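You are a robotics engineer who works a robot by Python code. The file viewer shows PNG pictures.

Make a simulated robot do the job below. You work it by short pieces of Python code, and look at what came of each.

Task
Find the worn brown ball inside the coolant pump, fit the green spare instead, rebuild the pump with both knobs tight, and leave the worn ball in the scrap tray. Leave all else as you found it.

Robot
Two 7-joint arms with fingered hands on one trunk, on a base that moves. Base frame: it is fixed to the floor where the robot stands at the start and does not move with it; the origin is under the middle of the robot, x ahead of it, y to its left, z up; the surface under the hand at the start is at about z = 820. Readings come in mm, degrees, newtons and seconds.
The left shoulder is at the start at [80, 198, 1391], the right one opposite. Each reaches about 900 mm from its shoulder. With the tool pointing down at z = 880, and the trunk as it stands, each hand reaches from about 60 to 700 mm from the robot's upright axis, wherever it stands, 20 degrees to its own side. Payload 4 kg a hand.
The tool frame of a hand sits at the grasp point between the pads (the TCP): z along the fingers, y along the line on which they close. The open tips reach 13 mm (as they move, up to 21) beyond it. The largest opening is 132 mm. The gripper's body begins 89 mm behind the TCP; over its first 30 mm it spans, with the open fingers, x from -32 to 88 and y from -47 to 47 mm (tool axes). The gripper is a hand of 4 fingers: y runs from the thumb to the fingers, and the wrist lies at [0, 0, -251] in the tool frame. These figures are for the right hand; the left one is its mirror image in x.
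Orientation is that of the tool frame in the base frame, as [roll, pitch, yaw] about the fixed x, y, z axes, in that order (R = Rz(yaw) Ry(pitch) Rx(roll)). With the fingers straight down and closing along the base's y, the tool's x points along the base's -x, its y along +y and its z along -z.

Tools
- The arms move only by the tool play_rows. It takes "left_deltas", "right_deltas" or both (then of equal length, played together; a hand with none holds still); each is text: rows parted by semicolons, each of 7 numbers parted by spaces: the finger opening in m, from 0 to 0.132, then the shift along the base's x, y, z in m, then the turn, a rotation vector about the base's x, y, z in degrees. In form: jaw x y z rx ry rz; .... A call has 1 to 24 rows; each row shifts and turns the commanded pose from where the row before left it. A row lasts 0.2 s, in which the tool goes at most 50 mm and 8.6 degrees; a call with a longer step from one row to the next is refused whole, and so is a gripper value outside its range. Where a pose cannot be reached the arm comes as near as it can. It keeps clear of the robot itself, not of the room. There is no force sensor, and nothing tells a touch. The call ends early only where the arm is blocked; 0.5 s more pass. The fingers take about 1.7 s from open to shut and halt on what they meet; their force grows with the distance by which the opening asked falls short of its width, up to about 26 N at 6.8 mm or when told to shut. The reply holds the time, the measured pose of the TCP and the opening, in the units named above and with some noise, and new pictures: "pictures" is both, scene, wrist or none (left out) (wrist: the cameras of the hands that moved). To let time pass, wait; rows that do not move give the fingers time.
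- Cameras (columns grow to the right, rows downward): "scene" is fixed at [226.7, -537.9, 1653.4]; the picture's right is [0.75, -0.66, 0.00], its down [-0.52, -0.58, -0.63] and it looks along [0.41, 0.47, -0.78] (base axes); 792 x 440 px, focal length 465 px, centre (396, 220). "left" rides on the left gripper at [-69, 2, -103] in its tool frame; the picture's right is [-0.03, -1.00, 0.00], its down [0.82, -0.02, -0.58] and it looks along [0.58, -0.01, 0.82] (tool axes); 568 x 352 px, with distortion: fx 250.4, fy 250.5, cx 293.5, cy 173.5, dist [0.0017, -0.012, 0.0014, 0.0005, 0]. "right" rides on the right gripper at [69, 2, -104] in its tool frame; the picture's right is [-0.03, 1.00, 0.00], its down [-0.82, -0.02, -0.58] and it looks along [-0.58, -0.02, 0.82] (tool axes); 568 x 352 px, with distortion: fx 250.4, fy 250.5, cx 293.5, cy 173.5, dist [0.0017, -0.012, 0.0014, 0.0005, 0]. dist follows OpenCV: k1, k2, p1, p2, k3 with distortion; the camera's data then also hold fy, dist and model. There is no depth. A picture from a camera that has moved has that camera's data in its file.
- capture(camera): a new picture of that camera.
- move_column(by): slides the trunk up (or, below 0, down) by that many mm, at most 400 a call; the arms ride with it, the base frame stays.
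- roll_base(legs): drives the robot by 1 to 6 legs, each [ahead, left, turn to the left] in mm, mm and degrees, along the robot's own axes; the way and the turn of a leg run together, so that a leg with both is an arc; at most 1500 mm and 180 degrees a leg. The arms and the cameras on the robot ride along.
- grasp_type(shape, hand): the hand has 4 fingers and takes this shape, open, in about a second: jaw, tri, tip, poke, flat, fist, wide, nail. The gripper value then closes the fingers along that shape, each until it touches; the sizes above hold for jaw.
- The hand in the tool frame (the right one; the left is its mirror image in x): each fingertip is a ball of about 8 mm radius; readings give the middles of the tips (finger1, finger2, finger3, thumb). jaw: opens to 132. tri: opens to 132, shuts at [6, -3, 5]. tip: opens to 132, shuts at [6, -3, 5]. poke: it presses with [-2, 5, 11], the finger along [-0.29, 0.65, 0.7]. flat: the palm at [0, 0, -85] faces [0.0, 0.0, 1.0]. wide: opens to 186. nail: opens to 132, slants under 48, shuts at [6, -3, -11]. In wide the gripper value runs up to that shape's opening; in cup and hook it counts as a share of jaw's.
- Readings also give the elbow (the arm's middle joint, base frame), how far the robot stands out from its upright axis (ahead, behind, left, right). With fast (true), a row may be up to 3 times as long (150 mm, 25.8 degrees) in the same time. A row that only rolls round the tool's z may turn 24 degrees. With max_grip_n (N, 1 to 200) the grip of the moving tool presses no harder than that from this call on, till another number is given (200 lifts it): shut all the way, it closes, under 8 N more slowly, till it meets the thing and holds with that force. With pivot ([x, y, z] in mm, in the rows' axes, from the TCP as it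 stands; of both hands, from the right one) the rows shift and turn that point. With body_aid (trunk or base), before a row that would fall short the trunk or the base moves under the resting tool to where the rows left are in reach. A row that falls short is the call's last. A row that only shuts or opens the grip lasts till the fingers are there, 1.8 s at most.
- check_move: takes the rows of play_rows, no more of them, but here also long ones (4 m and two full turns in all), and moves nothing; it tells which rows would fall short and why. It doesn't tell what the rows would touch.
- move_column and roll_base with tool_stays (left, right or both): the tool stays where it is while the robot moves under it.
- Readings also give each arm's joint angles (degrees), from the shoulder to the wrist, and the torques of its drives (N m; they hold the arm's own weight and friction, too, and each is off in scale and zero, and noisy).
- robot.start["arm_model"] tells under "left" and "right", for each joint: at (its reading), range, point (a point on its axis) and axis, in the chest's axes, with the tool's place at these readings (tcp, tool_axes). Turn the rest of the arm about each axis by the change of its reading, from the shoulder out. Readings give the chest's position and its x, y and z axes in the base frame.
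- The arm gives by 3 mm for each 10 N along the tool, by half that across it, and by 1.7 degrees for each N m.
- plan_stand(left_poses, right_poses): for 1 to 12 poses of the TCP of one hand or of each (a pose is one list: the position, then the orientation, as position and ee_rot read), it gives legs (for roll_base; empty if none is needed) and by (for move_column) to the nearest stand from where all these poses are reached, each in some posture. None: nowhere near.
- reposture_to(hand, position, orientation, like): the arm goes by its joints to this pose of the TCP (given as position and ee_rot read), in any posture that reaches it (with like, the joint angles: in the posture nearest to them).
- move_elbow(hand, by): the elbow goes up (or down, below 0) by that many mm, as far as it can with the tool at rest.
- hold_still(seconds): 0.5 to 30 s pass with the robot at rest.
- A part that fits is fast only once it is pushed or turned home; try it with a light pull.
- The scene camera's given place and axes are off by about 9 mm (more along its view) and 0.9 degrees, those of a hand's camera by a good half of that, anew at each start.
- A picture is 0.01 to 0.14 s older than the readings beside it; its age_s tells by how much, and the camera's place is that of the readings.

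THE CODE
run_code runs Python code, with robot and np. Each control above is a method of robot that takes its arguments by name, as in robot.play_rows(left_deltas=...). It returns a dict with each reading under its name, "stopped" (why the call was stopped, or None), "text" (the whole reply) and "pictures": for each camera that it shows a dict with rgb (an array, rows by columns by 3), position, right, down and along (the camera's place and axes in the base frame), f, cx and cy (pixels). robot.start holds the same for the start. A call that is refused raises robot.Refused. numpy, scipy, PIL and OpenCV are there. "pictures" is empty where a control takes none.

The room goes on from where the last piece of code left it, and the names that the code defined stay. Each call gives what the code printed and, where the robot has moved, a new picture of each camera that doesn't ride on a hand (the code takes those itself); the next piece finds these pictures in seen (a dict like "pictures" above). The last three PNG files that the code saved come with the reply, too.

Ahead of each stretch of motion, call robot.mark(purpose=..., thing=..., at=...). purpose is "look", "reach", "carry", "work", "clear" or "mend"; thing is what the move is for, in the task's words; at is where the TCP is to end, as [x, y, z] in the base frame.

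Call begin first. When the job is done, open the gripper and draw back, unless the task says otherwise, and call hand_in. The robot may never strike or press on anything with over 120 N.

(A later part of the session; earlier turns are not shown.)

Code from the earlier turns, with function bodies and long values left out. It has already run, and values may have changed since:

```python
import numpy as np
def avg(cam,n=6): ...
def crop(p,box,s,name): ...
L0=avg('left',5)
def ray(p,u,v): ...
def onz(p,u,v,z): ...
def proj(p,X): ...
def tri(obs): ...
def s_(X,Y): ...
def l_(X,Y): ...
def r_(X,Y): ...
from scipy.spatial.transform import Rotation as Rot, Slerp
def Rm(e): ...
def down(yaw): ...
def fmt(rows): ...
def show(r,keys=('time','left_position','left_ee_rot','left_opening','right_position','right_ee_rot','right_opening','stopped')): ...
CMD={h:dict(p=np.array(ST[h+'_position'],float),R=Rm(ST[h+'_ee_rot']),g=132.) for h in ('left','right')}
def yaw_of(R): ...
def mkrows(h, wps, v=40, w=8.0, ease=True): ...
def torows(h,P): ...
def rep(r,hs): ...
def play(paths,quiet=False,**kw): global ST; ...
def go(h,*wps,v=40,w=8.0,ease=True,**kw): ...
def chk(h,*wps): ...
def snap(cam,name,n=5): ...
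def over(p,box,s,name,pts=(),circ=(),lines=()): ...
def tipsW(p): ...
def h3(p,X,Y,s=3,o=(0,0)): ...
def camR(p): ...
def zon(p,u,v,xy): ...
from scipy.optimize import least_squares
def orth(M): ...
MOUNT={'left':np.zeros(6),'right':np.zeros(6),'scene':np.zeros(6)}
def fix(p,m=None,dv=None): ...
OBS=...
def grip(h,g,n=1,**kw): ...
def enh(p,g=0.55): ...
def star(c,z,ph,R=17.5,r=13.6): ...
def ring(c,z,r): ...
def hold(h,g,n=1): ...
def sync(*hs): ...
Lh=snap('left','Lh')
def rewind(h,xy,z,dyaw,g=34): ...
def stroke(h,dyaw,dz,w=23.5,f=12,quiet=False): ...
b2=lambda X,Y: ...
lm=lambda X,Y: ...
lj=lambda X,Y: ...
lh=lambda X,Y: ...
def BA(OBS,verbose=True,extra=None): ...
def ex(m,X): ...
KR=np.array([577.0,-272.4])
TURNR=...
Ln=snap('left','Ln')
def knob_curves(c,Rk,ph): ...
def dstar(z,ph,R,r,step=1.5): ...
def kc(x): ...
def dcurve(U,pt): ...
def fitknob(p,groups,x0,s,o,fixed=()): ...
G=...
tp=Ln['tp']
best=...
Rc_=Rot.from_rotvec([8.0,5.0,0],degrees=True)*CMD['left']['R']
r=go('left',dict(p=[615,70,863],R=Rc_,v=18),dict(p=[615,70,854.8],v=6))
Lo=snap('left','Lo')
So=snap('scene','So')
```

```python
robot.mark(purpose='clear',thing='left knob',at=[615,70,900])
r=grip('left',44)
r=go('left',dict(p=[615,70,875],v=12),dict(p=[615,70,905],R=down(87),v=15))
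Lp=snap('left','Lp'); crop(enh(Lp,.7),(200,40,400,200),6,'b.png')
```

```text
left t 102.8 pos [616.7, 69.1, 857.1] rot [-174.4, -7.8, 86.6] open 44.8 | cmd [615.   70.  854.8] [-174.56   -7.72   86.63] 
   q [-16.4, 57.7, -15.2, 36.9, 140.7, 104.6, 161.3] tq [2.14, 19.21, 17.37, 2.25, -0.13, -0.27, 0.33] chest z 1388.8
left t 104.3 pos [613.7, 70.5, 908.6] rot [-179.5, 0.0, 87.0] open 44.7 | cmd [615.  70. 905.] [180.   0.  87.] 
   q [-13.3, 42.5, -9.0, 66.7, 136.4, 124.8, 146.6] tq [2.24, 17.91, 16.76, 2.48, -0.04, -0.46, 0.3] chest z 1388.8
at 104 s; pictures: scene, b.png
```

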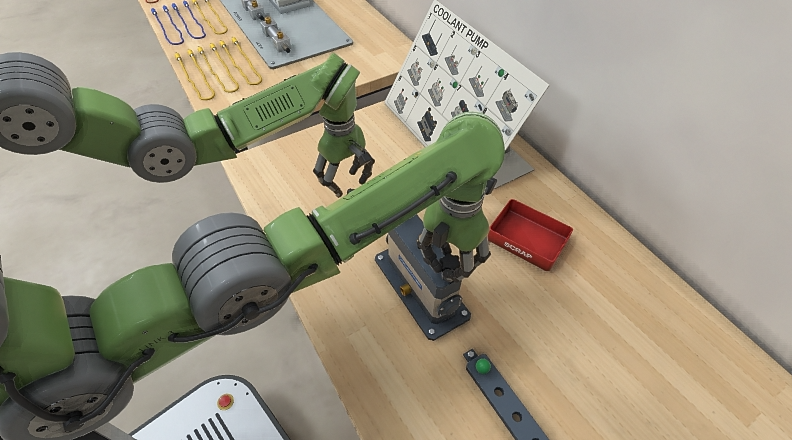

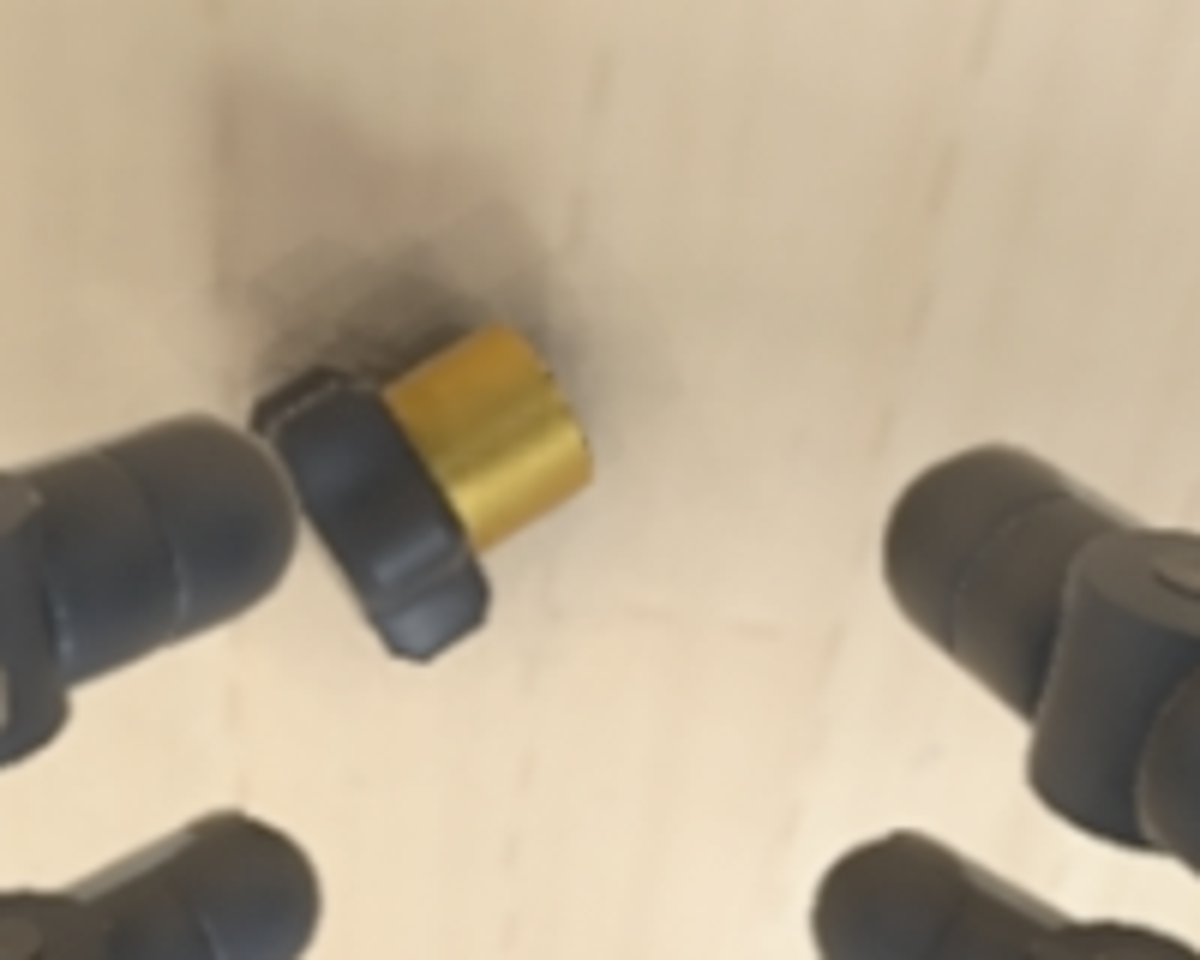

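```python
robot.mark(purpose='work',thing='right knob: unscrew',at=[577,-272,1014])
r0=rewind('right',KR,1009.0,-330); rep(r0,['right']); base=r0['right_joint torques'][1]+r0['right_joint torques'][2]
Rg=snap('right','Rg')
r=grip('right',13.5,max_grip_n=200); print(r['right_fingertips'])
r=go('right',dict(dyaw=170,p=CMD['right']['p']+[0,0,3.5]),w=22); TURNR+=170
tq=r['right_joint torques']; print(TURNR,'load',tq[1]+tq[2]-base,r['right_fingertips'])
Rh=snap('right','Rh'); crop(enh(Rh),(180,70,400,250),5,'b.png')
over(enh(fix(Rg)),(230,100,340,210),9,'a.png',lines=kc(np.array([*KR,1013.4,0,0,30])))
```

```text
right t 109.1 pos [577.3, -270.9, 1010.5] rot [-179.8, 0.2, 39.9] open 35.5 | cmd [ 577.  -272.4 1009. ] [-180.    0.   40.] 
   q [8.5, 18.3, 34.2, 64.0, 111.2, 158.2, 152.9] tq [-0.46, 12.25, 9.05, 7.52, -0.03, 0.07, -0.03] chest z 1393.7
right t 111.2 pos [575.7, -272.5, 1009.8] rot [-179.8, 0.2, 40.0] open 20.4 | cmd [ 577.  -272.4 1009. ] [-180.    0.   40.] 
   q [8.5, 18.0, 34.3, 64.0, 111.1, 158.3, 152.6] tq [-0.46, 14.34, 11.34, 10.29, 0.09, 0.43, 0.0] chest z 1394.2
[[18.8, 17.4, 4.6], [-17.2, 12.9, 2.2], [-17.7, -11.6, 2.5], [19.2, -15.1, 3.6]]
right t 113.4 pos [580.8, -269.3, 1009.5] rot [179.8, 0.3, -150.0] open 19.2 | cmd [ 577.  -272.4 1012.5] [ 180.    0. -150.] 
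   q [8.4, 7.5, 63.5, 37.0, 128.6, 137.1, 0.0] tq [4.08, 12.21, 12.02, 9.73, -1.6, 1.14, -0.04] chest z 1393.1
1474 load 2.9299999999999997 [[17.4, 17.8, 4.0], [-17.4, 9.9, 2.6], [-18.3, -9.9, 3.0], [19.8, -15.2, 4.2]]
at 113 s; pictures: scene, b.png, a.png
```

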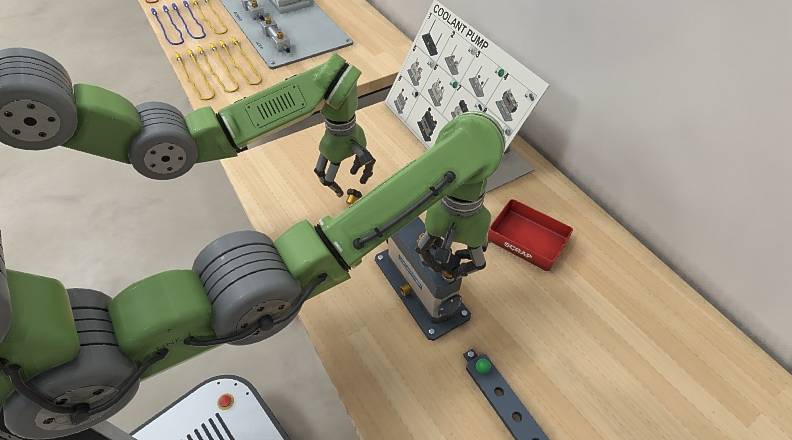

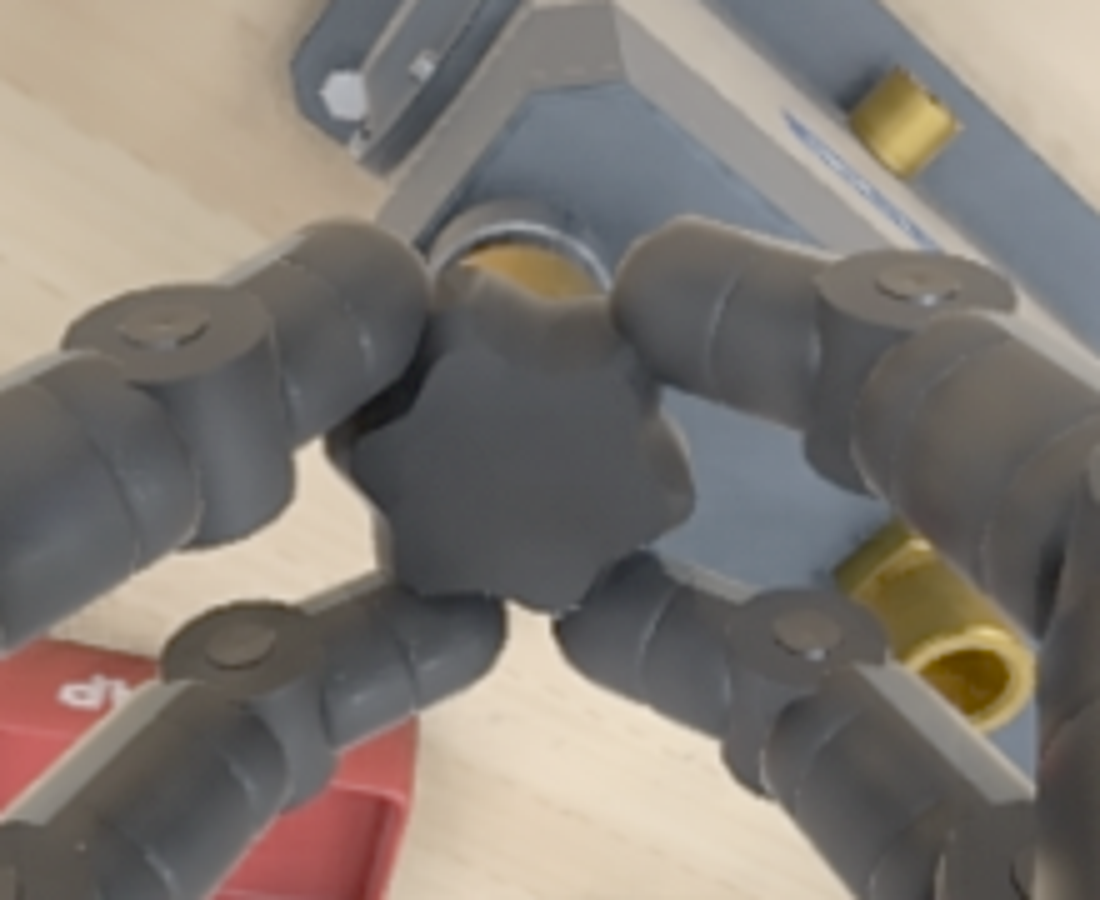

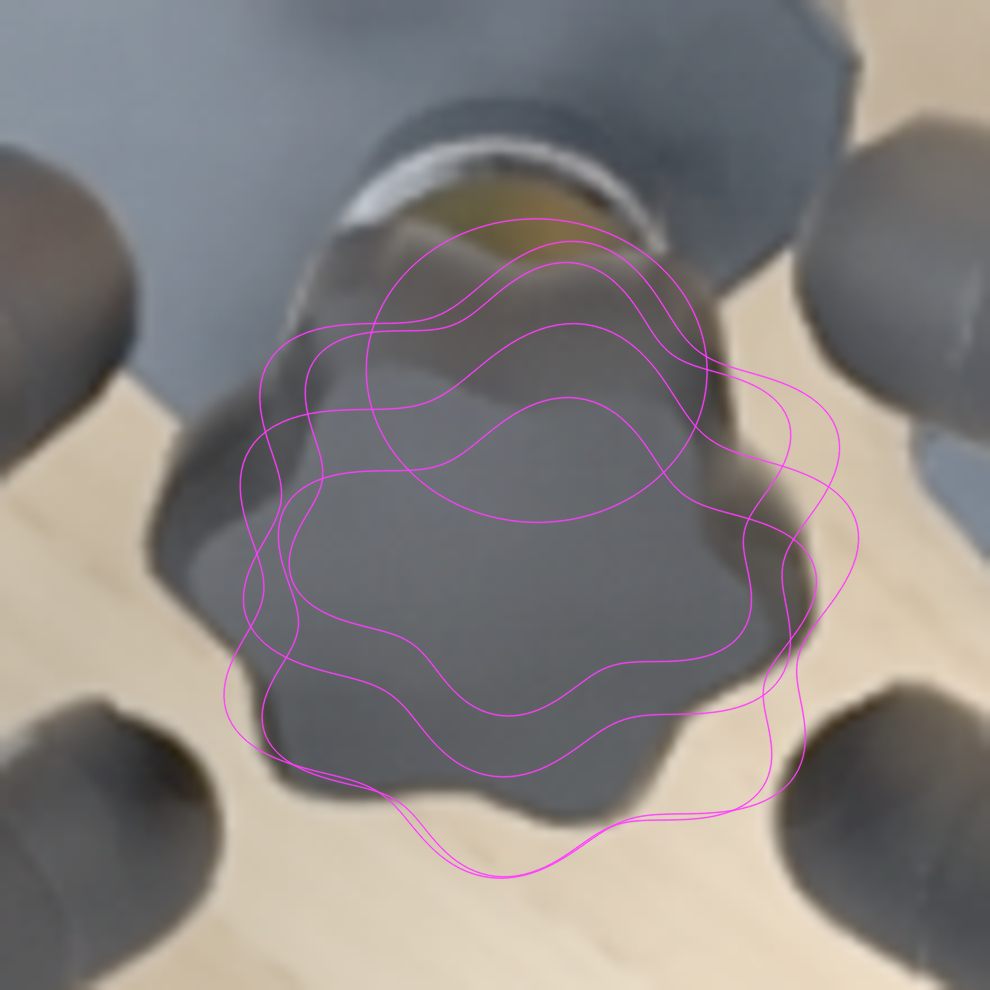

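```python
KR=np.array([577.5,-270.8])
r=go('right',dict(dyaw=160,p=[*KR,1013.5]),w=22); TURNR+=160
tq=r['right_joint torques']; print(TURNR,'load',tq[1]+tq[2]-base,r['right_fingertips'])
Ri=snap('right','Ri'); crop(enh(Ri),(180,70,400,250),5,'b.png')
```

```text
right t 115.6 pos [575.4, -271.1, 1017.2] rot [-180.0, 0.5, 10.0] open 20.0 | cmd [ 577.5 -270.8 1013.5] [180.   0.  10.] 
   q [8.2, 7.3, 78.1, 15.8, 135.0, 126.7, -153.1] tq [-1.17, 11.15, 9.27, 7.48, 0.34, 0.06, 0.03] chest z 1389.6
1634 load -0.879999999999999 [[17.4, 17.8, 4.0], [-18.2, 9.3, 1.3], [-18.2, -9.0, 1.9], [21.1, -15.4, 3.3]]
at 116 s; pictures: scene, b.png
```

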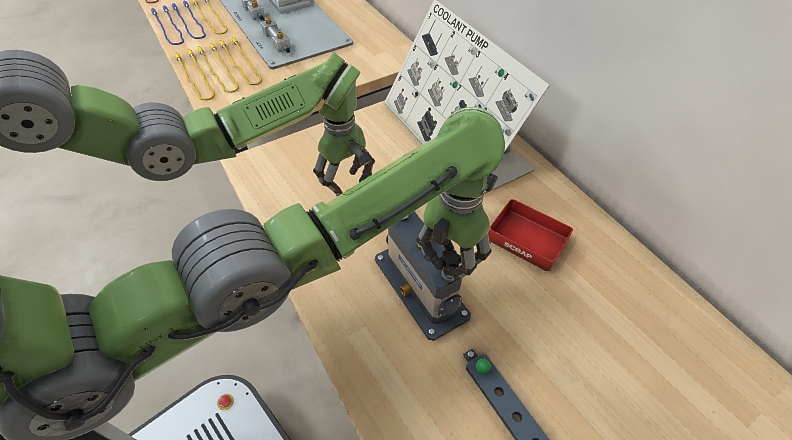

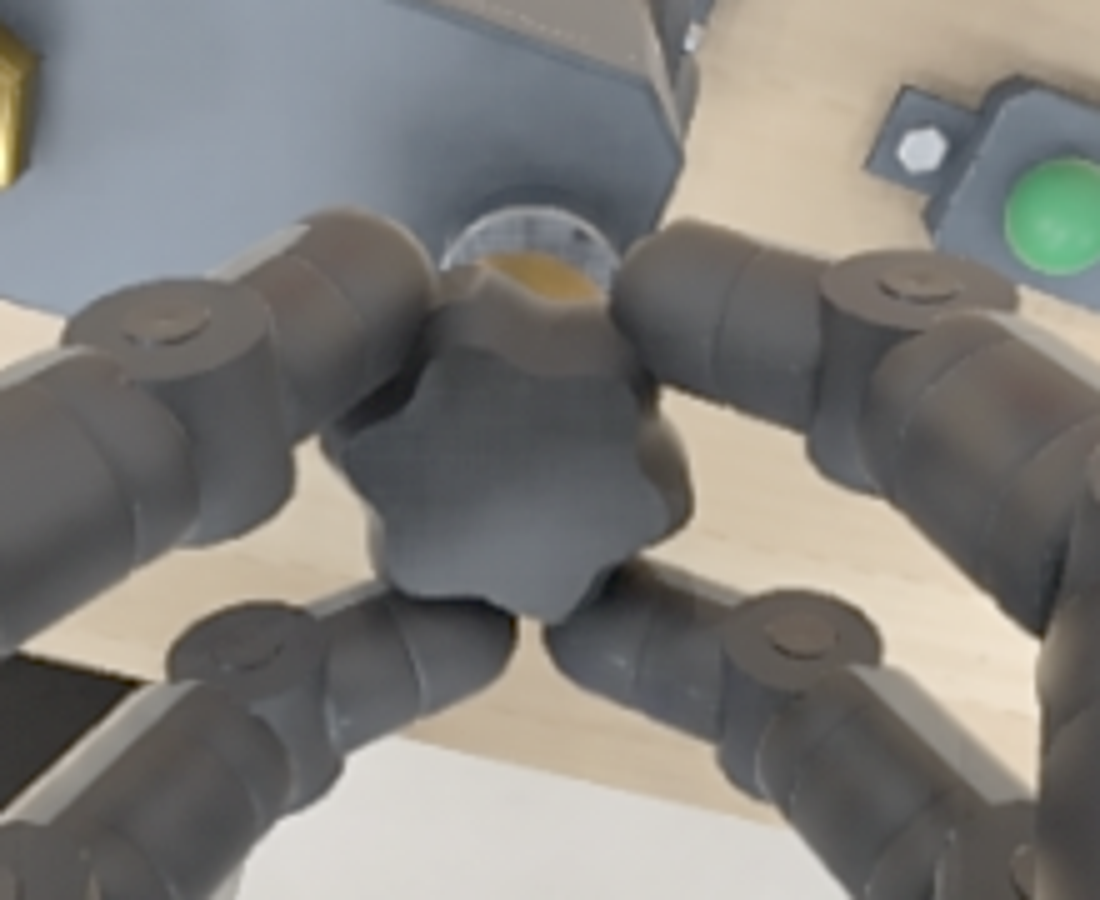

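```python
robot.mark(purpose='carry',thing='right knob',at=[470,-370,848])
RKNOB_FREE=dict(p=CMD['right']['p'].copy(),R=CMD['right']['R'],view=Ri)
p=CMD['right']['p'].copy()
r=go('right',dict(p=p+[-1,0,24],v=12),dict(p=[545,-310,1040],R=down(3)),dict(p=[480,-362,990],R=down(-10)),dict(p=[470,-370,865],R=down(-15)),v=35)
print(r['right_fingertips'])
Rj=snap('right','Rj'); crop(enh(Rj,.6),(230,100,340,210),9,'b.png')
Sj=snap('scene','Sj')
```

```text
right t 118.3 pos [468.9, -370.5, 866.7] rot [-180.0, 0.2, -15.2] open 20.0 | cmd [ 470. -370.  865.] [180.   0. -15.] 
   q [23.9, -13.1, 64.9, 38.6, 144.3, 110.1, -134.3] tq [-0.81, 8.23, 9.96, 8.76, 0.0, -0.18, 0.0] chest z 1392.7
[[17.4, 17.8, 4.0], [-18.2, 9.3, 1.3], [-17.8, -8.4, 1.9], [20.7, -14.9, 3.3]]
at 118 s; pictures: scene, b.png
```

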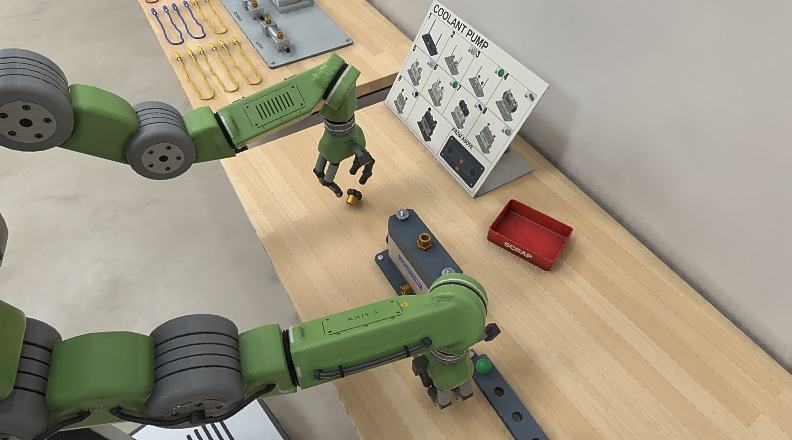

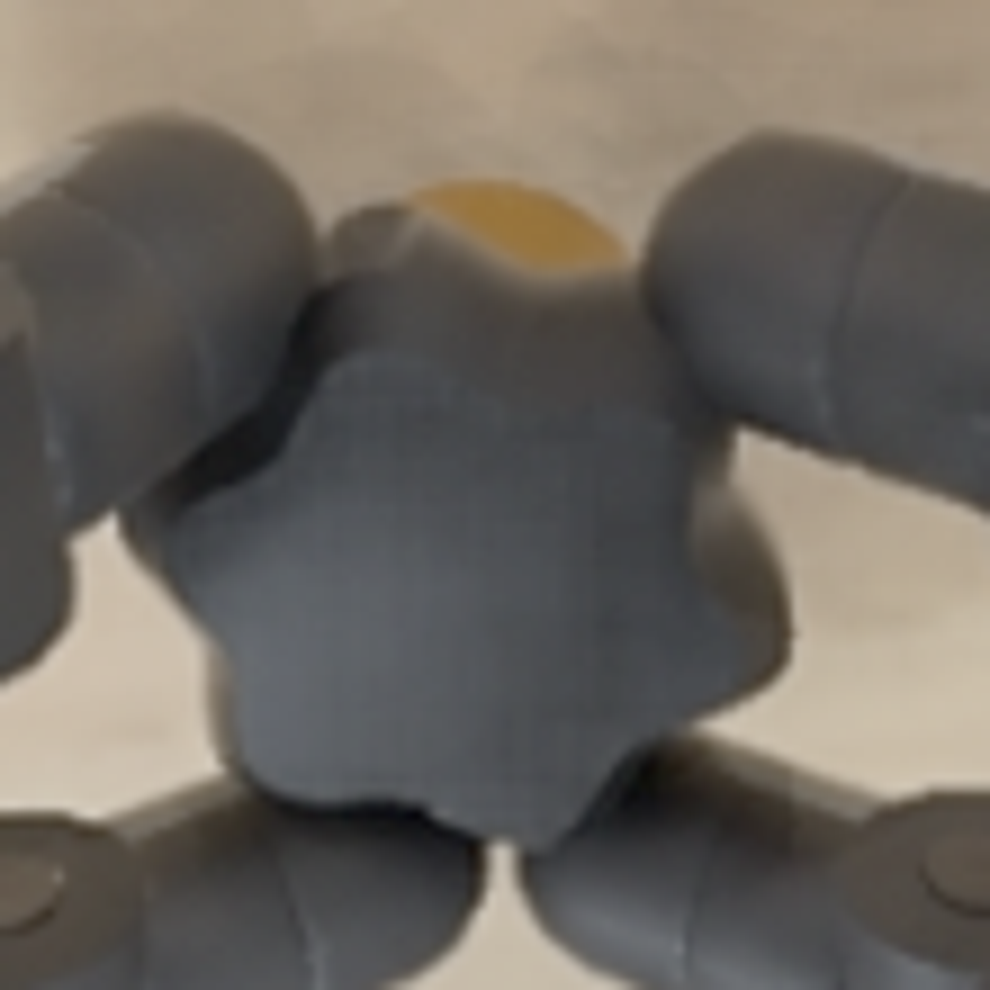

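```python
G=[((0,),[(330,368),(385,350),(450,378),(270,462),(175,530),(225,660),(250,775),(320,803),(410,797),(540,850),(620,760),(735,668),(690,580),(665,415),(540,410)]),
   ((1,),[(120,520),(160,578),(212,700),(792,635),(760,685)]),((4,),[(415,195),(480,180),(550,193),(600,222),(622,252)]),((2,),[(380,205),(335,230),(540,275)])]
tp=Rj['tp']; print(tp)
best=min((fitknob(Rj,G,[tp[0],tp[1],tp[2]+4,0,0,ph],9,(230,100)) for ph in (-15,-5,5,15)),key=lambda t:t[1]); print(best)
over(enh(fix(Rj),.6),(230,100,340,210),9,'b.png',lines=kc(best[0])); print(kc(best[0])[4].mean(0))
```

```text
[ 468.9 -370.5  866.7]
(array([ 471.52, -367.91,  870.03,   -1.73,    1.48,   -0.69]), np.float64(0.5607753532171809))
[ 470.73 -368.89  837.65]
at 118 s; pictures: b.png
```

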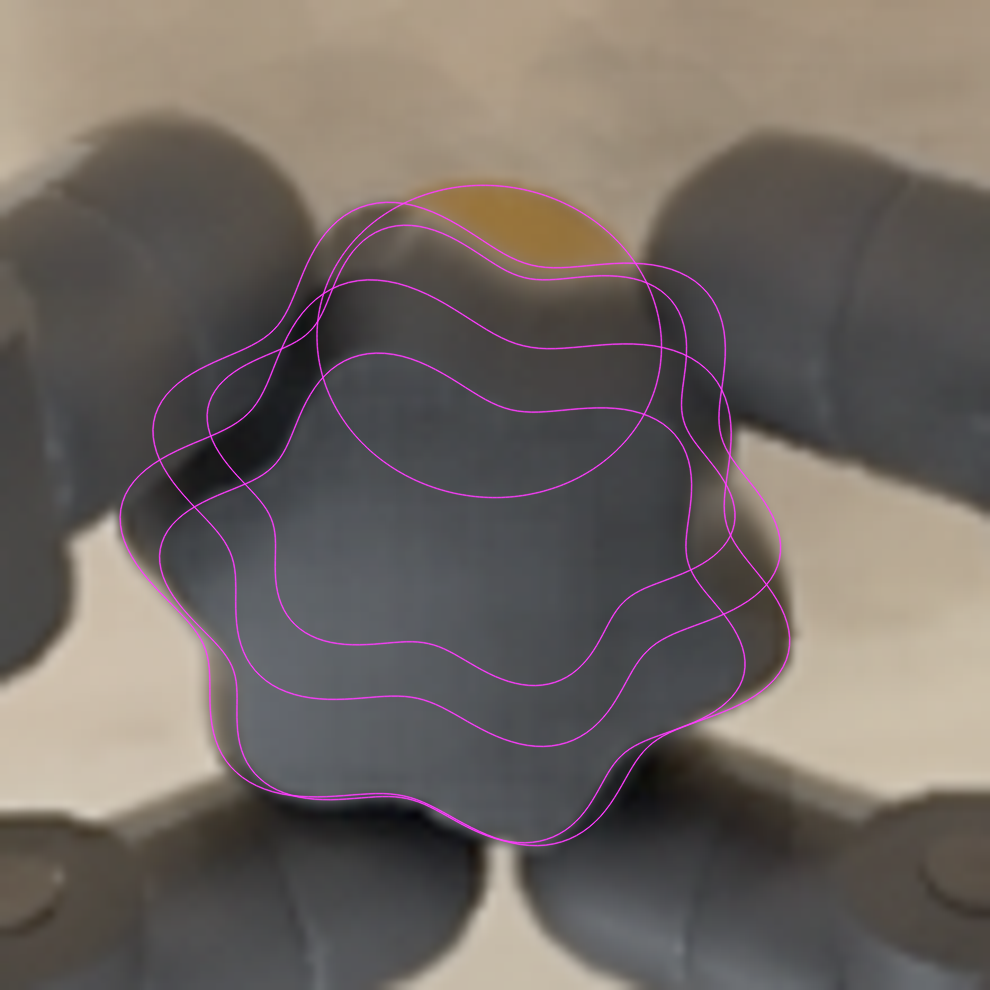

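```python
r=go('right',dict(p=[470,-370,848.3]),v=6)
robot.mark(purpose='clear',thing='right knob',at=[470,-370,890])
r=grip('right',13.5,n=2,max_grip_n=4); print(r['right_fingertips'])
r=play({'right':hold('right',22)+hold('right',26)+hold('right',32)+hold('right',44)}); print(r['right_fingertips'])
Rk=snap('right','Rk'); crop(enh(Rk,.6),(200,70,370,220),6,'b.png')
```

```text
right t 119.6 pos [469.6, -369.2, 850.8] rot [179.9, 0.2, -15.1] open 20.3 | cmd [ 470.  -370.   848.3] [180.   0. -15.] 
   q [23.8, -12.0, 62.2, 38.2, 145.7, 107.3, -132.8] tq [-0.17, 8.41, 9.66, 8.57, -0.01, -0.09, -0.05] chest z 1392.7
right t 121.2 pos [469.5, -369.7, 850.1] rot [-180.0, 0.2, -15.1] open 22.5 | cmd [ 470.  -370.   848.3] [180.   0. -15.] 
   q [23.8, -11.7, 61.9, 38.1, 145.9, 107.0, -132.8] tq [-0.08, 8.14, 8.79, 7.42, -0.11, -0.14, -0.05] chest z 1392.7
[[17.4, 17.8, 4.0], [-18.4, 13.7, 4.5], [-18.0, -11.7, 2.5], [20.2, -18.2, 4.9]]
right t 123.1 pos [469.9, -369.7, 850.1] rot [-180.0, 0.2, -15.1] open 46.3 | cmd [ 470.  -370.   848.3] [180.   0. -15.] 
   q [23.8, -11.7, 61.9, 38.1, 145.9, 107.0, -132.8] tq [0.17, 7.72, 8.88, 7.63, -0.05, -0.18, 0.01] chest z 1392.7
[[19.3, 26.3, 4.7], [-17.7, 25.3, 5.0], [-18.3, -33.5, 5.4], [18.1, -32.2, 5.4]]
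at 123 s; pictures: scene, b.png
```

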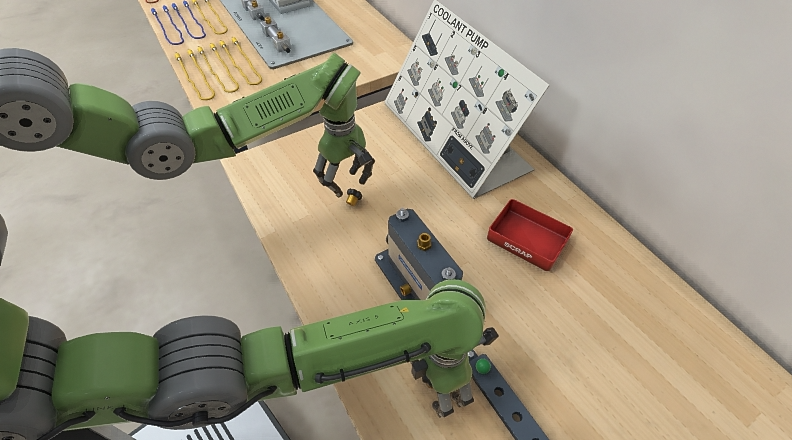

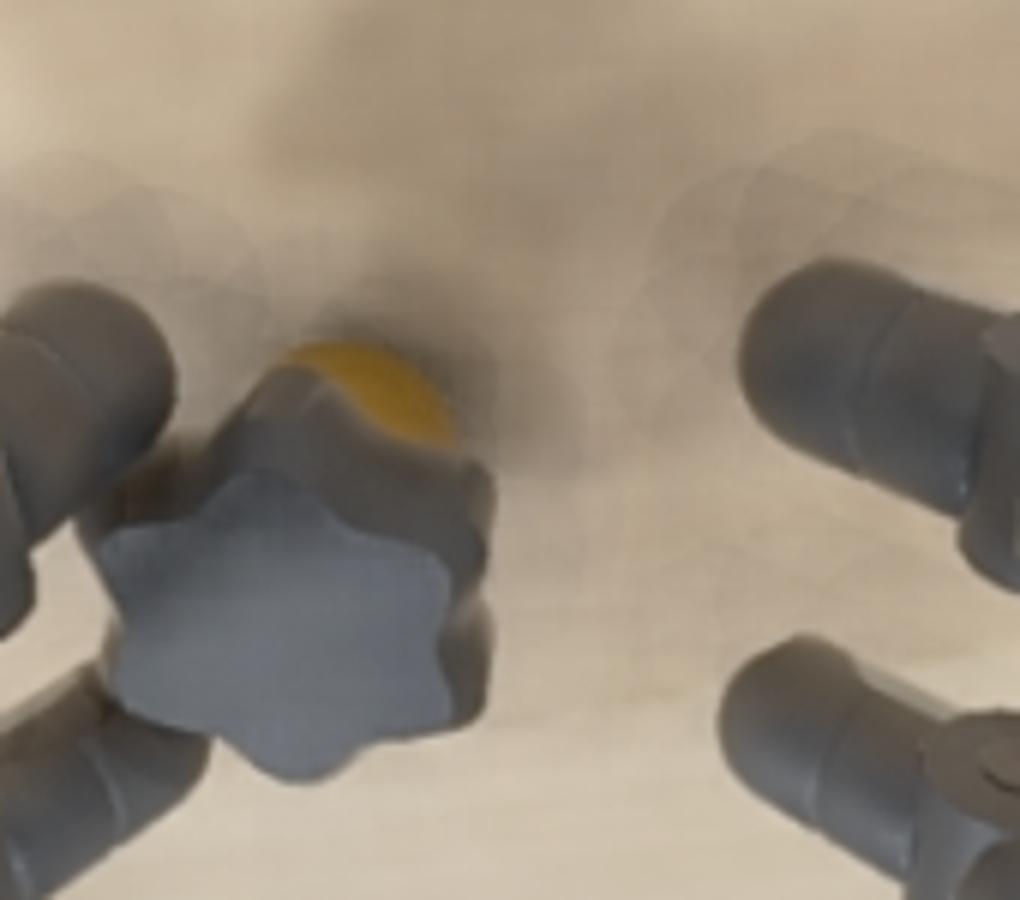

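```python
Rk=snap('right','Rk'); 
G=[((0,),[(258,470),(225,487),(190,517),(105,545),(120,615),(115,690),(215,735),(300,780),(370,745),(445,722),(437,640),(445,570),(365,535),(310,495)]),
   ((1,),[(485,705),(490,620),(105,650)]),((4,),[(285,355),(335,341),(390,355),(435,395),(458,440)]),((2,),[(280,368),(245,400),(400,437),(493,490)])]
tp=Rk['tp']; print(tp)
best=min((fitknob(Rk,G,[tp[0]+3,tp[1]+15,tp[2]+2,0,0,ph],6,(200,70)) for ph in (-15,-5,5,-25)),key=lambda t:t[1]); print(best)
over(enh(fix(Rk),.6),(200,70,370,220),6,'b.png',lines=kc(best[0])); print(kc(best[0])[4].mean(0))
```

```text
[ 469.9 -369.7  850.1]
(array([ 472.23, -349.07,  852.63,   -4.09,    0.2 ,  -19.6 ]), np.float64(0.8015729994928085))
[ 472.17 -351.38  820.31]
at 123 s; pictures: b.png
```

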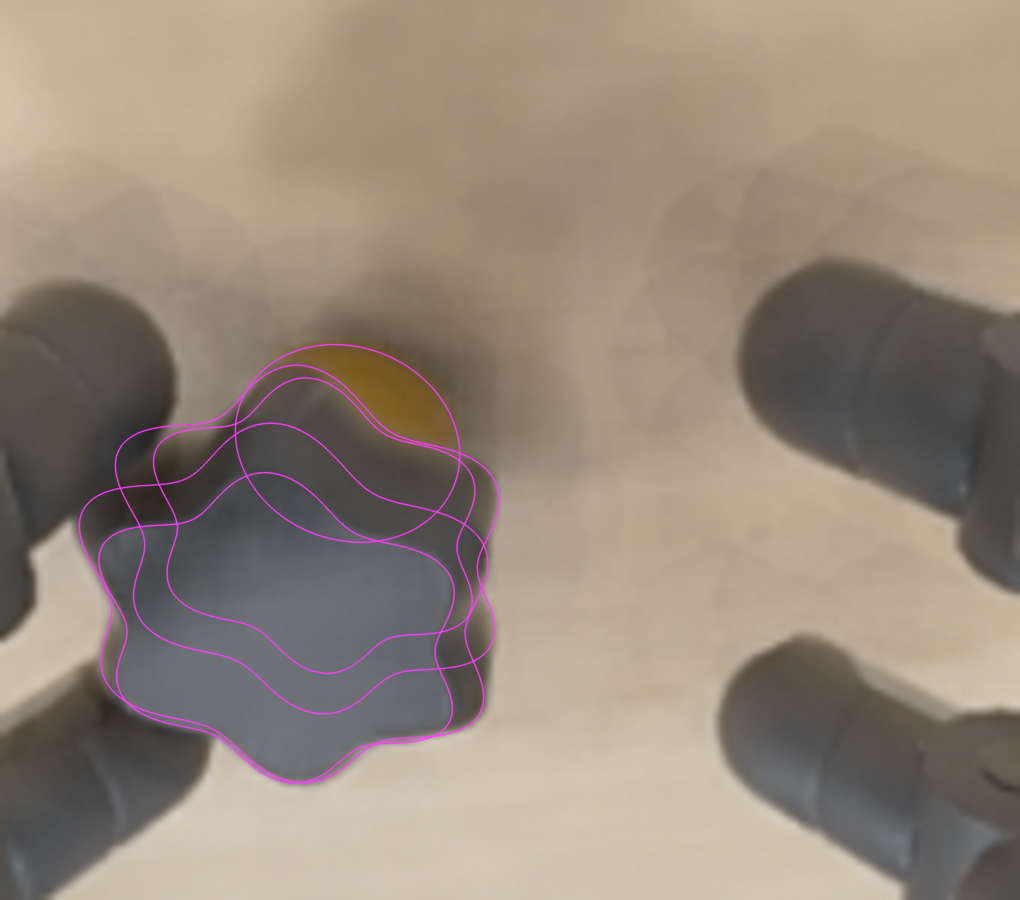

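```python
r=robot.hold_still(seconds=3); ST=r; rep(r,['right']); print(r['right_fingertips'])
Rl=snap('right','Rl')
over(enh(fix(Rl),.6),(200,70,370,220),6,'b.png',lines=kc(best[0])[:1]+kc(best[0])[4:],circ=[(t,8) for t in tipsW(Rl)])
```

```text
right t 126.1 pos [470.5, -369.5, 849.1] rot [179.9, 0.2, -15.1] open 36.2 | cmd [ 470.  -370.   848.3] [180.   0. -15.] 
   q [23.8, -11.7, 61.8, 38.1, 145.9, 107.0, -132.7] tq [-0.22, 8.4, 9.2, 8.44, -0.1, -0.13, -0.03] chest z 1392.7
[[17.7, 22.5, 4.1], [-18.1, 21.6, 5.4], [-17.8, -24.8, 4.6], [17.4, -27.0, 5.0]]
at 126 s; pictures: scene, b.png
```

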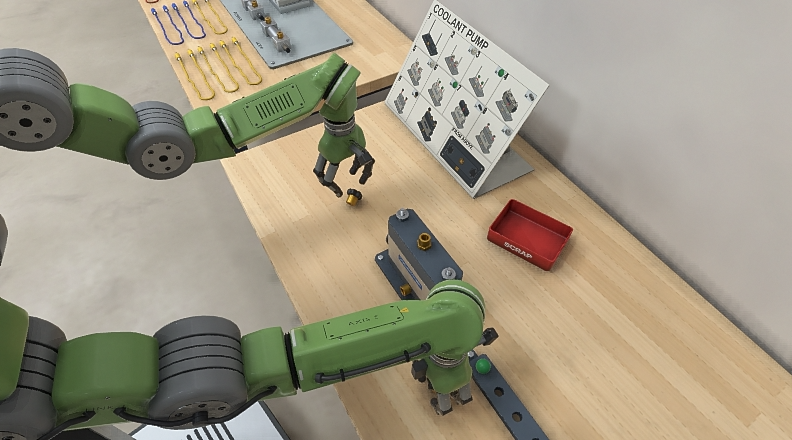

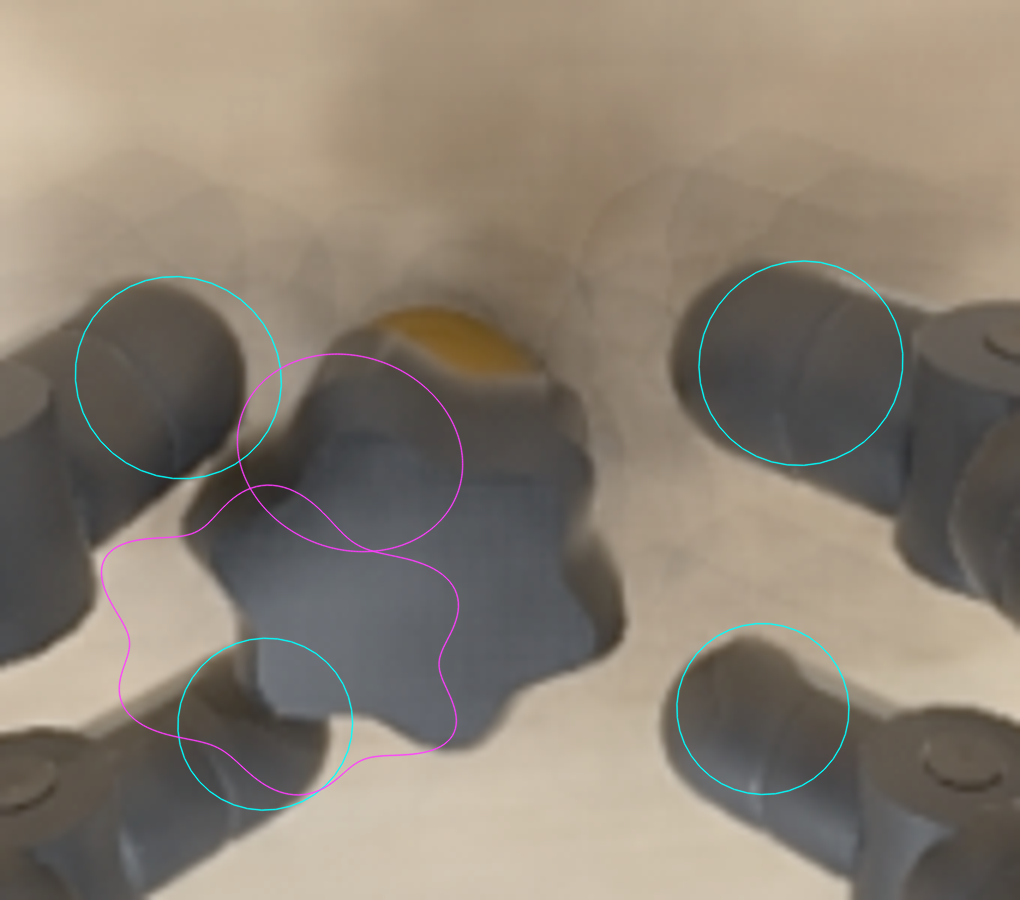

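```python
r=grip('right',70,max_grip_n=200); print(r['right_fingertips'])
Rl=snap('right','Rl2')
over(enh(fix(Rl),.6),(170,70,400,220),5,'b.png',circ=[(t,8) for t in tipsW(Rl)])
```

```text
right t 127.1 pos [470.4, -369.5, 849.1] rot [179.9, 0.2, -15.1] open 69.8 | cmd [ 470.  -370.   848.3] [180.   0. -15.] 
   q [23.8, -11.7, 61.8, 38.1, 145.9, 106.9, -132.7] tq [-0.02, 8.57, 9.2, 8.05, -0.03, -0.02, -0.02] chest z 1392.7
[[17.8, 42.5, 4.8], [-17.8, 42.8, 5.2], [-18.1, -42.6, 4.9], [19.0, -43.4, 4.6]]
at 127 s; pictures: scene, b.png
```

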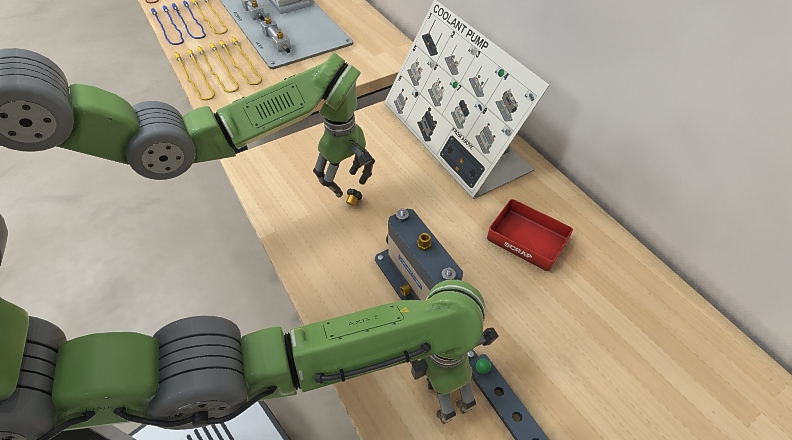

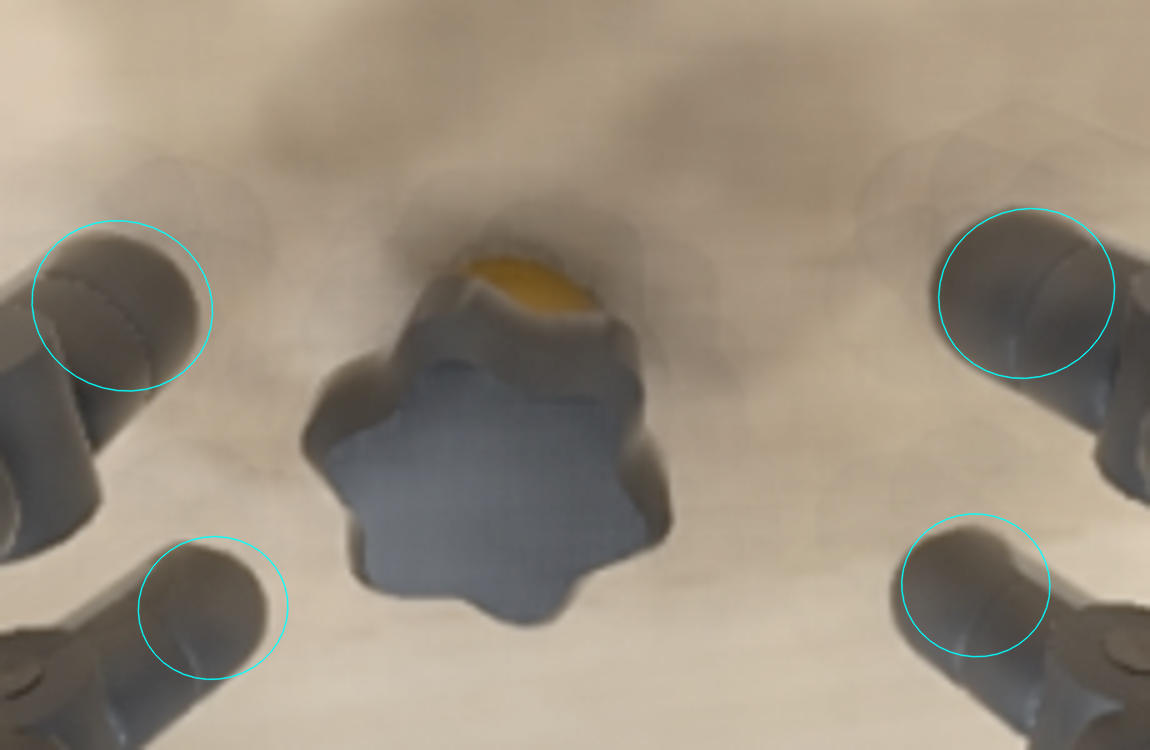

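```python
def projT(cam,m,Pt):
    q=fix(dict(cam=cam,tp=np.zeros(3),tR=Rot.identity(),f=250.4,fy=250.5,cx=293.5,cy=173.5,dist=L0['dist']),m); return proj(q,Pt)[0]
def ex2(m,X):
    r=ex(m,X)
    r+=[(projT('right',m['right'],[18.2,-.3,5])[0]-(170+565.5/5-.5))/.5,(projT('right',m['right'],[-18,0,5])[0]-(170+579/5-.5))/.5]
    r+=[(projT('right',m['right'],[18.2,-.3,5])[1]-(70+295/5-.5))/1.2,(projT('right',m['right'],[-18,0,5])[1]-(70+595/5-.5))/1.2]
    return r
m,PT=BA(OBS,extra=ex2); MOUNT.update(m)
G=[((0,),[(450,362),(410,378),(400,410),(330,455),(360,520),(370,585),(460,598),(530,626),(580,580),(645,530),(618,475),(610,405),(520,395)]),
   ((1,),[(303,440),(350,560),(671,520)]),((4,),[(470,265),(510,255),(560,270),(592,305)]),((2,),[(450,275),(425,295),(545,315),(630,335)])]
tp=Rl['tp']; KRT=fitknob(Rl,G,[tp[0]+3,tp[1]+6,852.6,0,0,0],5,(170,70),fixed=(2,3,4)); print(KRT)
PC=PT['outlet'][:2].copy(); ax=PT['knobL'][:2]-PT['knobR'][:2]; HALF=np.linalg.norm(ax)/2; ax/=2*HALF; PYAW=np.degrees(np.arctan2(ax[1],ax[0])); print(PC,HALF,PYAW)
```

```text
left [ 1.42  2.38 -0.19  0.24 -0.28 -0.53]
right [ 0.55  3.04 -2.03 -0.56  0.17 -0.28]
scene [ 0.27  4.79 -1.84  0.09 -0.19  0.16]
knobL [ 606.42 -121.45 1008.22] sd [0.41 0.4  1.36] res [1.02 0.76 0.39 0.55 0.63]
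outlet [ 591.8  -196.67  991.77] sd [0.45 0.46 1.55] res [0.29 0.54 0.87 0.34 0.19]
D [ 647.58 -106.88  834.23] sd [0.56 0.53 1.65] res [0.32 0.26 0.39 0.29 0.17]
c1 [ 634.43 -121.03  967.43] sd [0.44 0.45 1.42] res [0.78 0.31 0.6  0.26 0.56 0.1 ]
c2 [ 628.43 -112.45  967.63] sd [0.44 0.47 1.44] res [0.27 0.49 0.31 0.46 0.04]
A [ 535.72 -286.23  834.21] sd [0.76 0.73 1.64] res [0.11 0.18 0.2 ]
B [ 610.47 -300.37  834.2 ] sd [0.77 0.71 1.64] res [0.29 0.39 0.28 0.07 0.53]
C [572.81 -92.69 834.2 ] sd [0.69 0.67 1.65] res [0.21 0.47]
ball [ 553.78 -396.86  846.17] sd [0.95 0.88 1.92] res [0.25 0.27 0.45 0.31]
rackbolt [ 559.89 -364.56  830.68] sd [0.91 0.81 1.98] res [0.24 0.24 0.09 0.07]
inlet [ 549.75 -189.02  840.88] sd [2.41 1.52 3.39] res [0.09 0.06]
cc [ 547.98 -272.89  967.5 ] sd [0.94 0.75 1.46] res [0.73 0.62 0.13]
bt [ 548.42 -272.88  927.  ] sd [1.11 0.77 1.83] res [0.61 0.06 0.18]
bb [ 549.56 -272.19  856.95] sd [1.25 0.84 2.28] res [0.49 0.04 0.19]
tcorner [464.49 417.04 819.11] sd [2.22 3.65 2.47] res [0.06 0.16 0.15]
hole1 [ 545.08 -443.94  835.01] sd [1.03 1.03 2.03] res [0.32 0.29 0.32 0.36]
knobR [ 577.17 -271.97 1008.27] sd [0.67 0.73 1.37] res [0.15 0.33]
rodL [ 606.34 -121.44  991.32] sd [0.47 0.47 2.23] res [0.25 0.11]
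c5 [ 603.4  -281.76  967.41] sd [0.68 0.77 1.46] res [0.06 0.13]
(array([ 472.96, -361.53,  852.6 ,   -0.01,   -0.01,   -4.6 ]), np.float64(0.5346433623665308))
[ 591.8  -196.67] 76.66680052146023 79.00044833107276
at 127 s; pictures: none, as the robot has not moved
```

```python
robot.mark(purpose='reach',thing='pump cover',at=[*PC,955])
go('right',dict(p=[470,-370,890],v=25),dict(p=[480,-330,985],R=down(-45),g=78),dict(p=[540,-245,1025],R=down(-80),g=84),dict(p=[*PC,1020],R=down(PYAW-180),g=84),v=40)
Rm1=snap('right','Rm1'); crop(enh(Rm1,.7),(0,0,568,352),3,'b.png')
```

```text
right t 130.5 pos [589.8, -197.5, 1021.3] rot [179.8, 0.1, -101.2] open 83.0 | cmd [ 591.8  -196.67 1020.  ] [ 180.    0. -101.] 
   q [-0.1, 12.9, 55.5, 42.3, 123.5, 143.5, -45.3] tq [0.11, 12.1, 9.86, 8.41, -0.02, -0.17, -0.05] chest z 1392.7
at 131 s; pictures: scene, b.png
```

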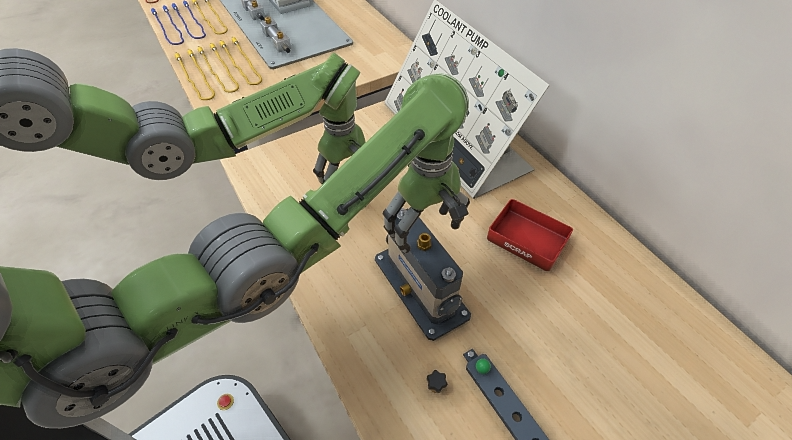

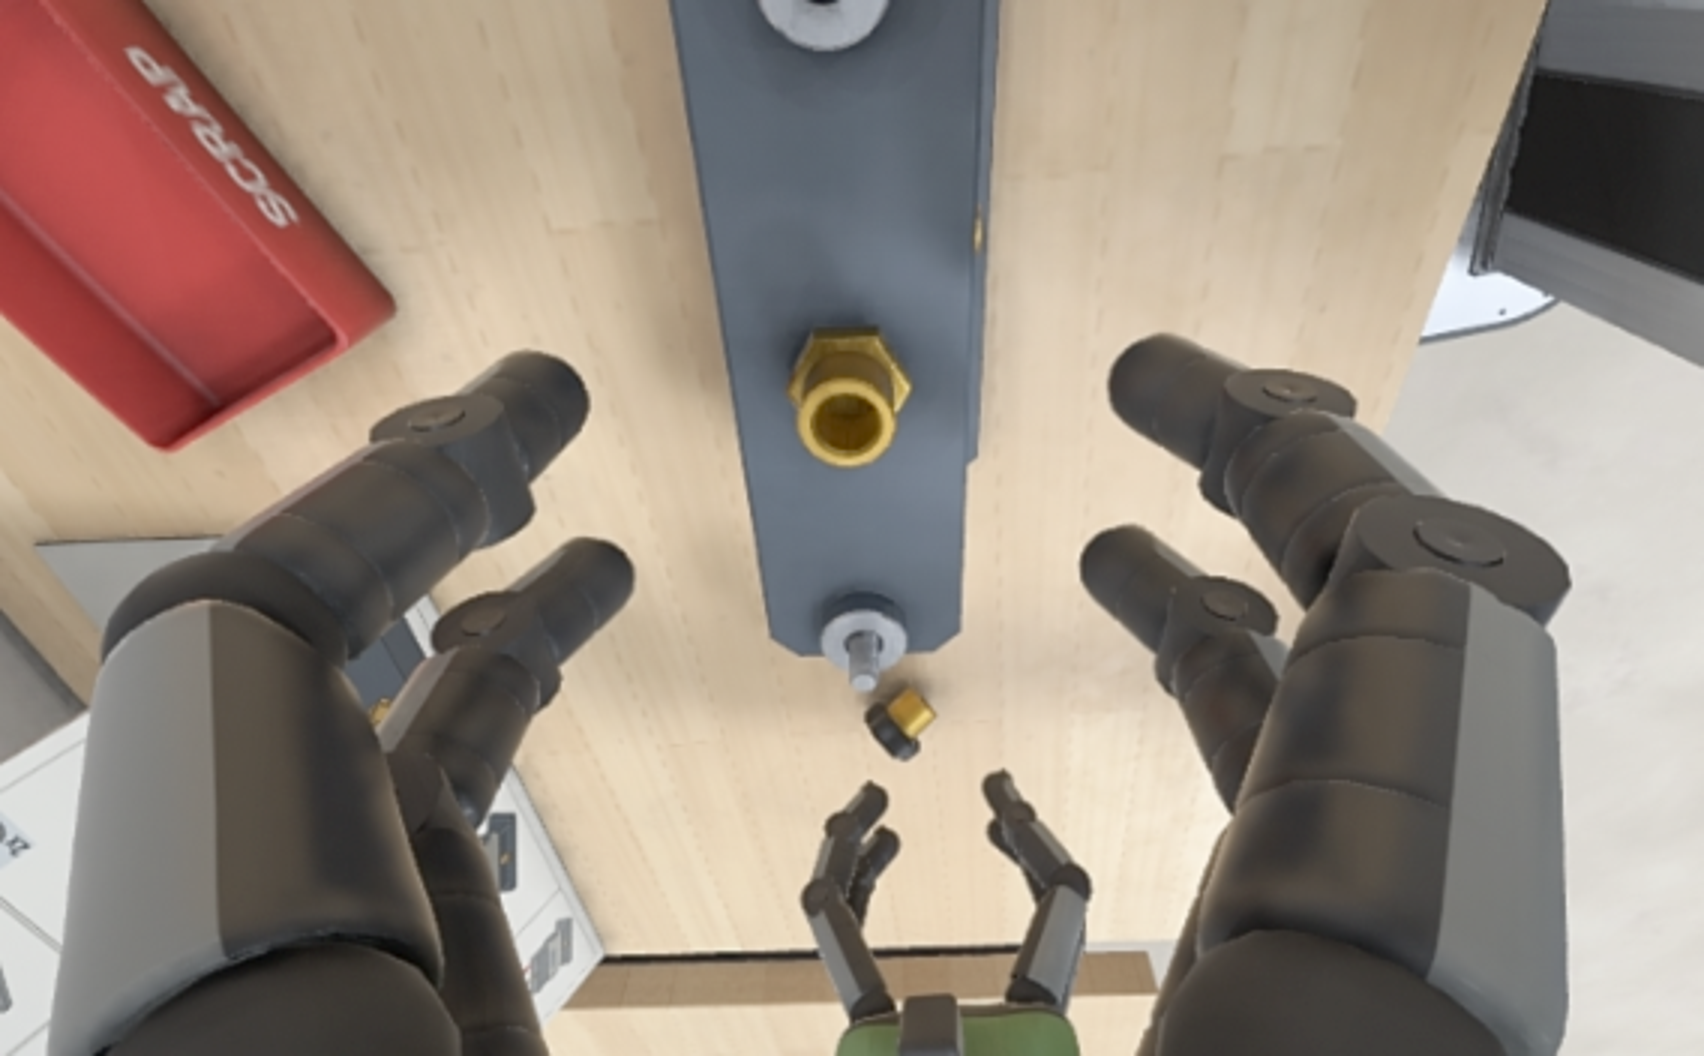

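```python
nx=np.array([ax[1],-ax[0]])
def PW(a,b,z,c=None): return np.array([*((PC if c is None else c)+a*ax+b*nx),z])
def outline(z,c=None,L=93.5,W=28.2,ch=7.4): return [PW(a,b,z,c) for a,b in [(L-ch,W),(L,W-ch),(L,-W+ch),(L-ch,-W),(-L+ch,-W),(-L,-W+ch),(-L,W-ch),(-L+ch,W),(L-ch,W)]]
for k in ('c1','c2','cc','c5','A','B','C','D'): d=PT[k][:2]-PC; print(k,d@ax,d@nx)
over(enh(fix(Rm1),.7),(200,0,380,250),5,'a.png',lines=[outline(967.5,L=89.5),ring(PW(HALF,0,0),975.5,12),ring(PW(-HALF,0,0),975.5,12),ring(PW(HALF,0,0),991.3,4),ring(PC,991.7,10.5)])
GC=PW(-9,0,955)+[0.8,0.3,0]
go('right',dict(p=GC+[0,0,35]),dict(p=GC,g=80),v=22)
Rm2=snap('right','Rm2'); crop(enh(Rm2,.7),(0,0,568,352),3,'b.png')
```

```text
c1 82.39132870198672 27.41217364246229
c2 89.66795703132661 19.882555599403666
cc -83.18005930977573 -28.47457585218935
c5 -81.31503916250212 27.61801159657775
A -98.60814779873276 -37.965733944033374
B -98.22669530575757 38.11168833763843
C 98.44545505875837 -38.481743799112365
D 98.79025761750016 37.622480035603424
right t 132.0 pos [590.0, -204.7, 956.2] rot [179.8, 0.1, -101.2] open 79.5 | cmd [ 590.88 -205.21  955.  ] [ 180.    0. -101.] 
   q [0.8, 13.6, 43.9, 46.7, 132.3, 131.2, -37.5] tq [-0.05, 12.82, 9.64, 7.8, -0.03, -0.17, -0.01] chest z 1392.3
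at 132 s; pictures: scene, a.png, b.png
```

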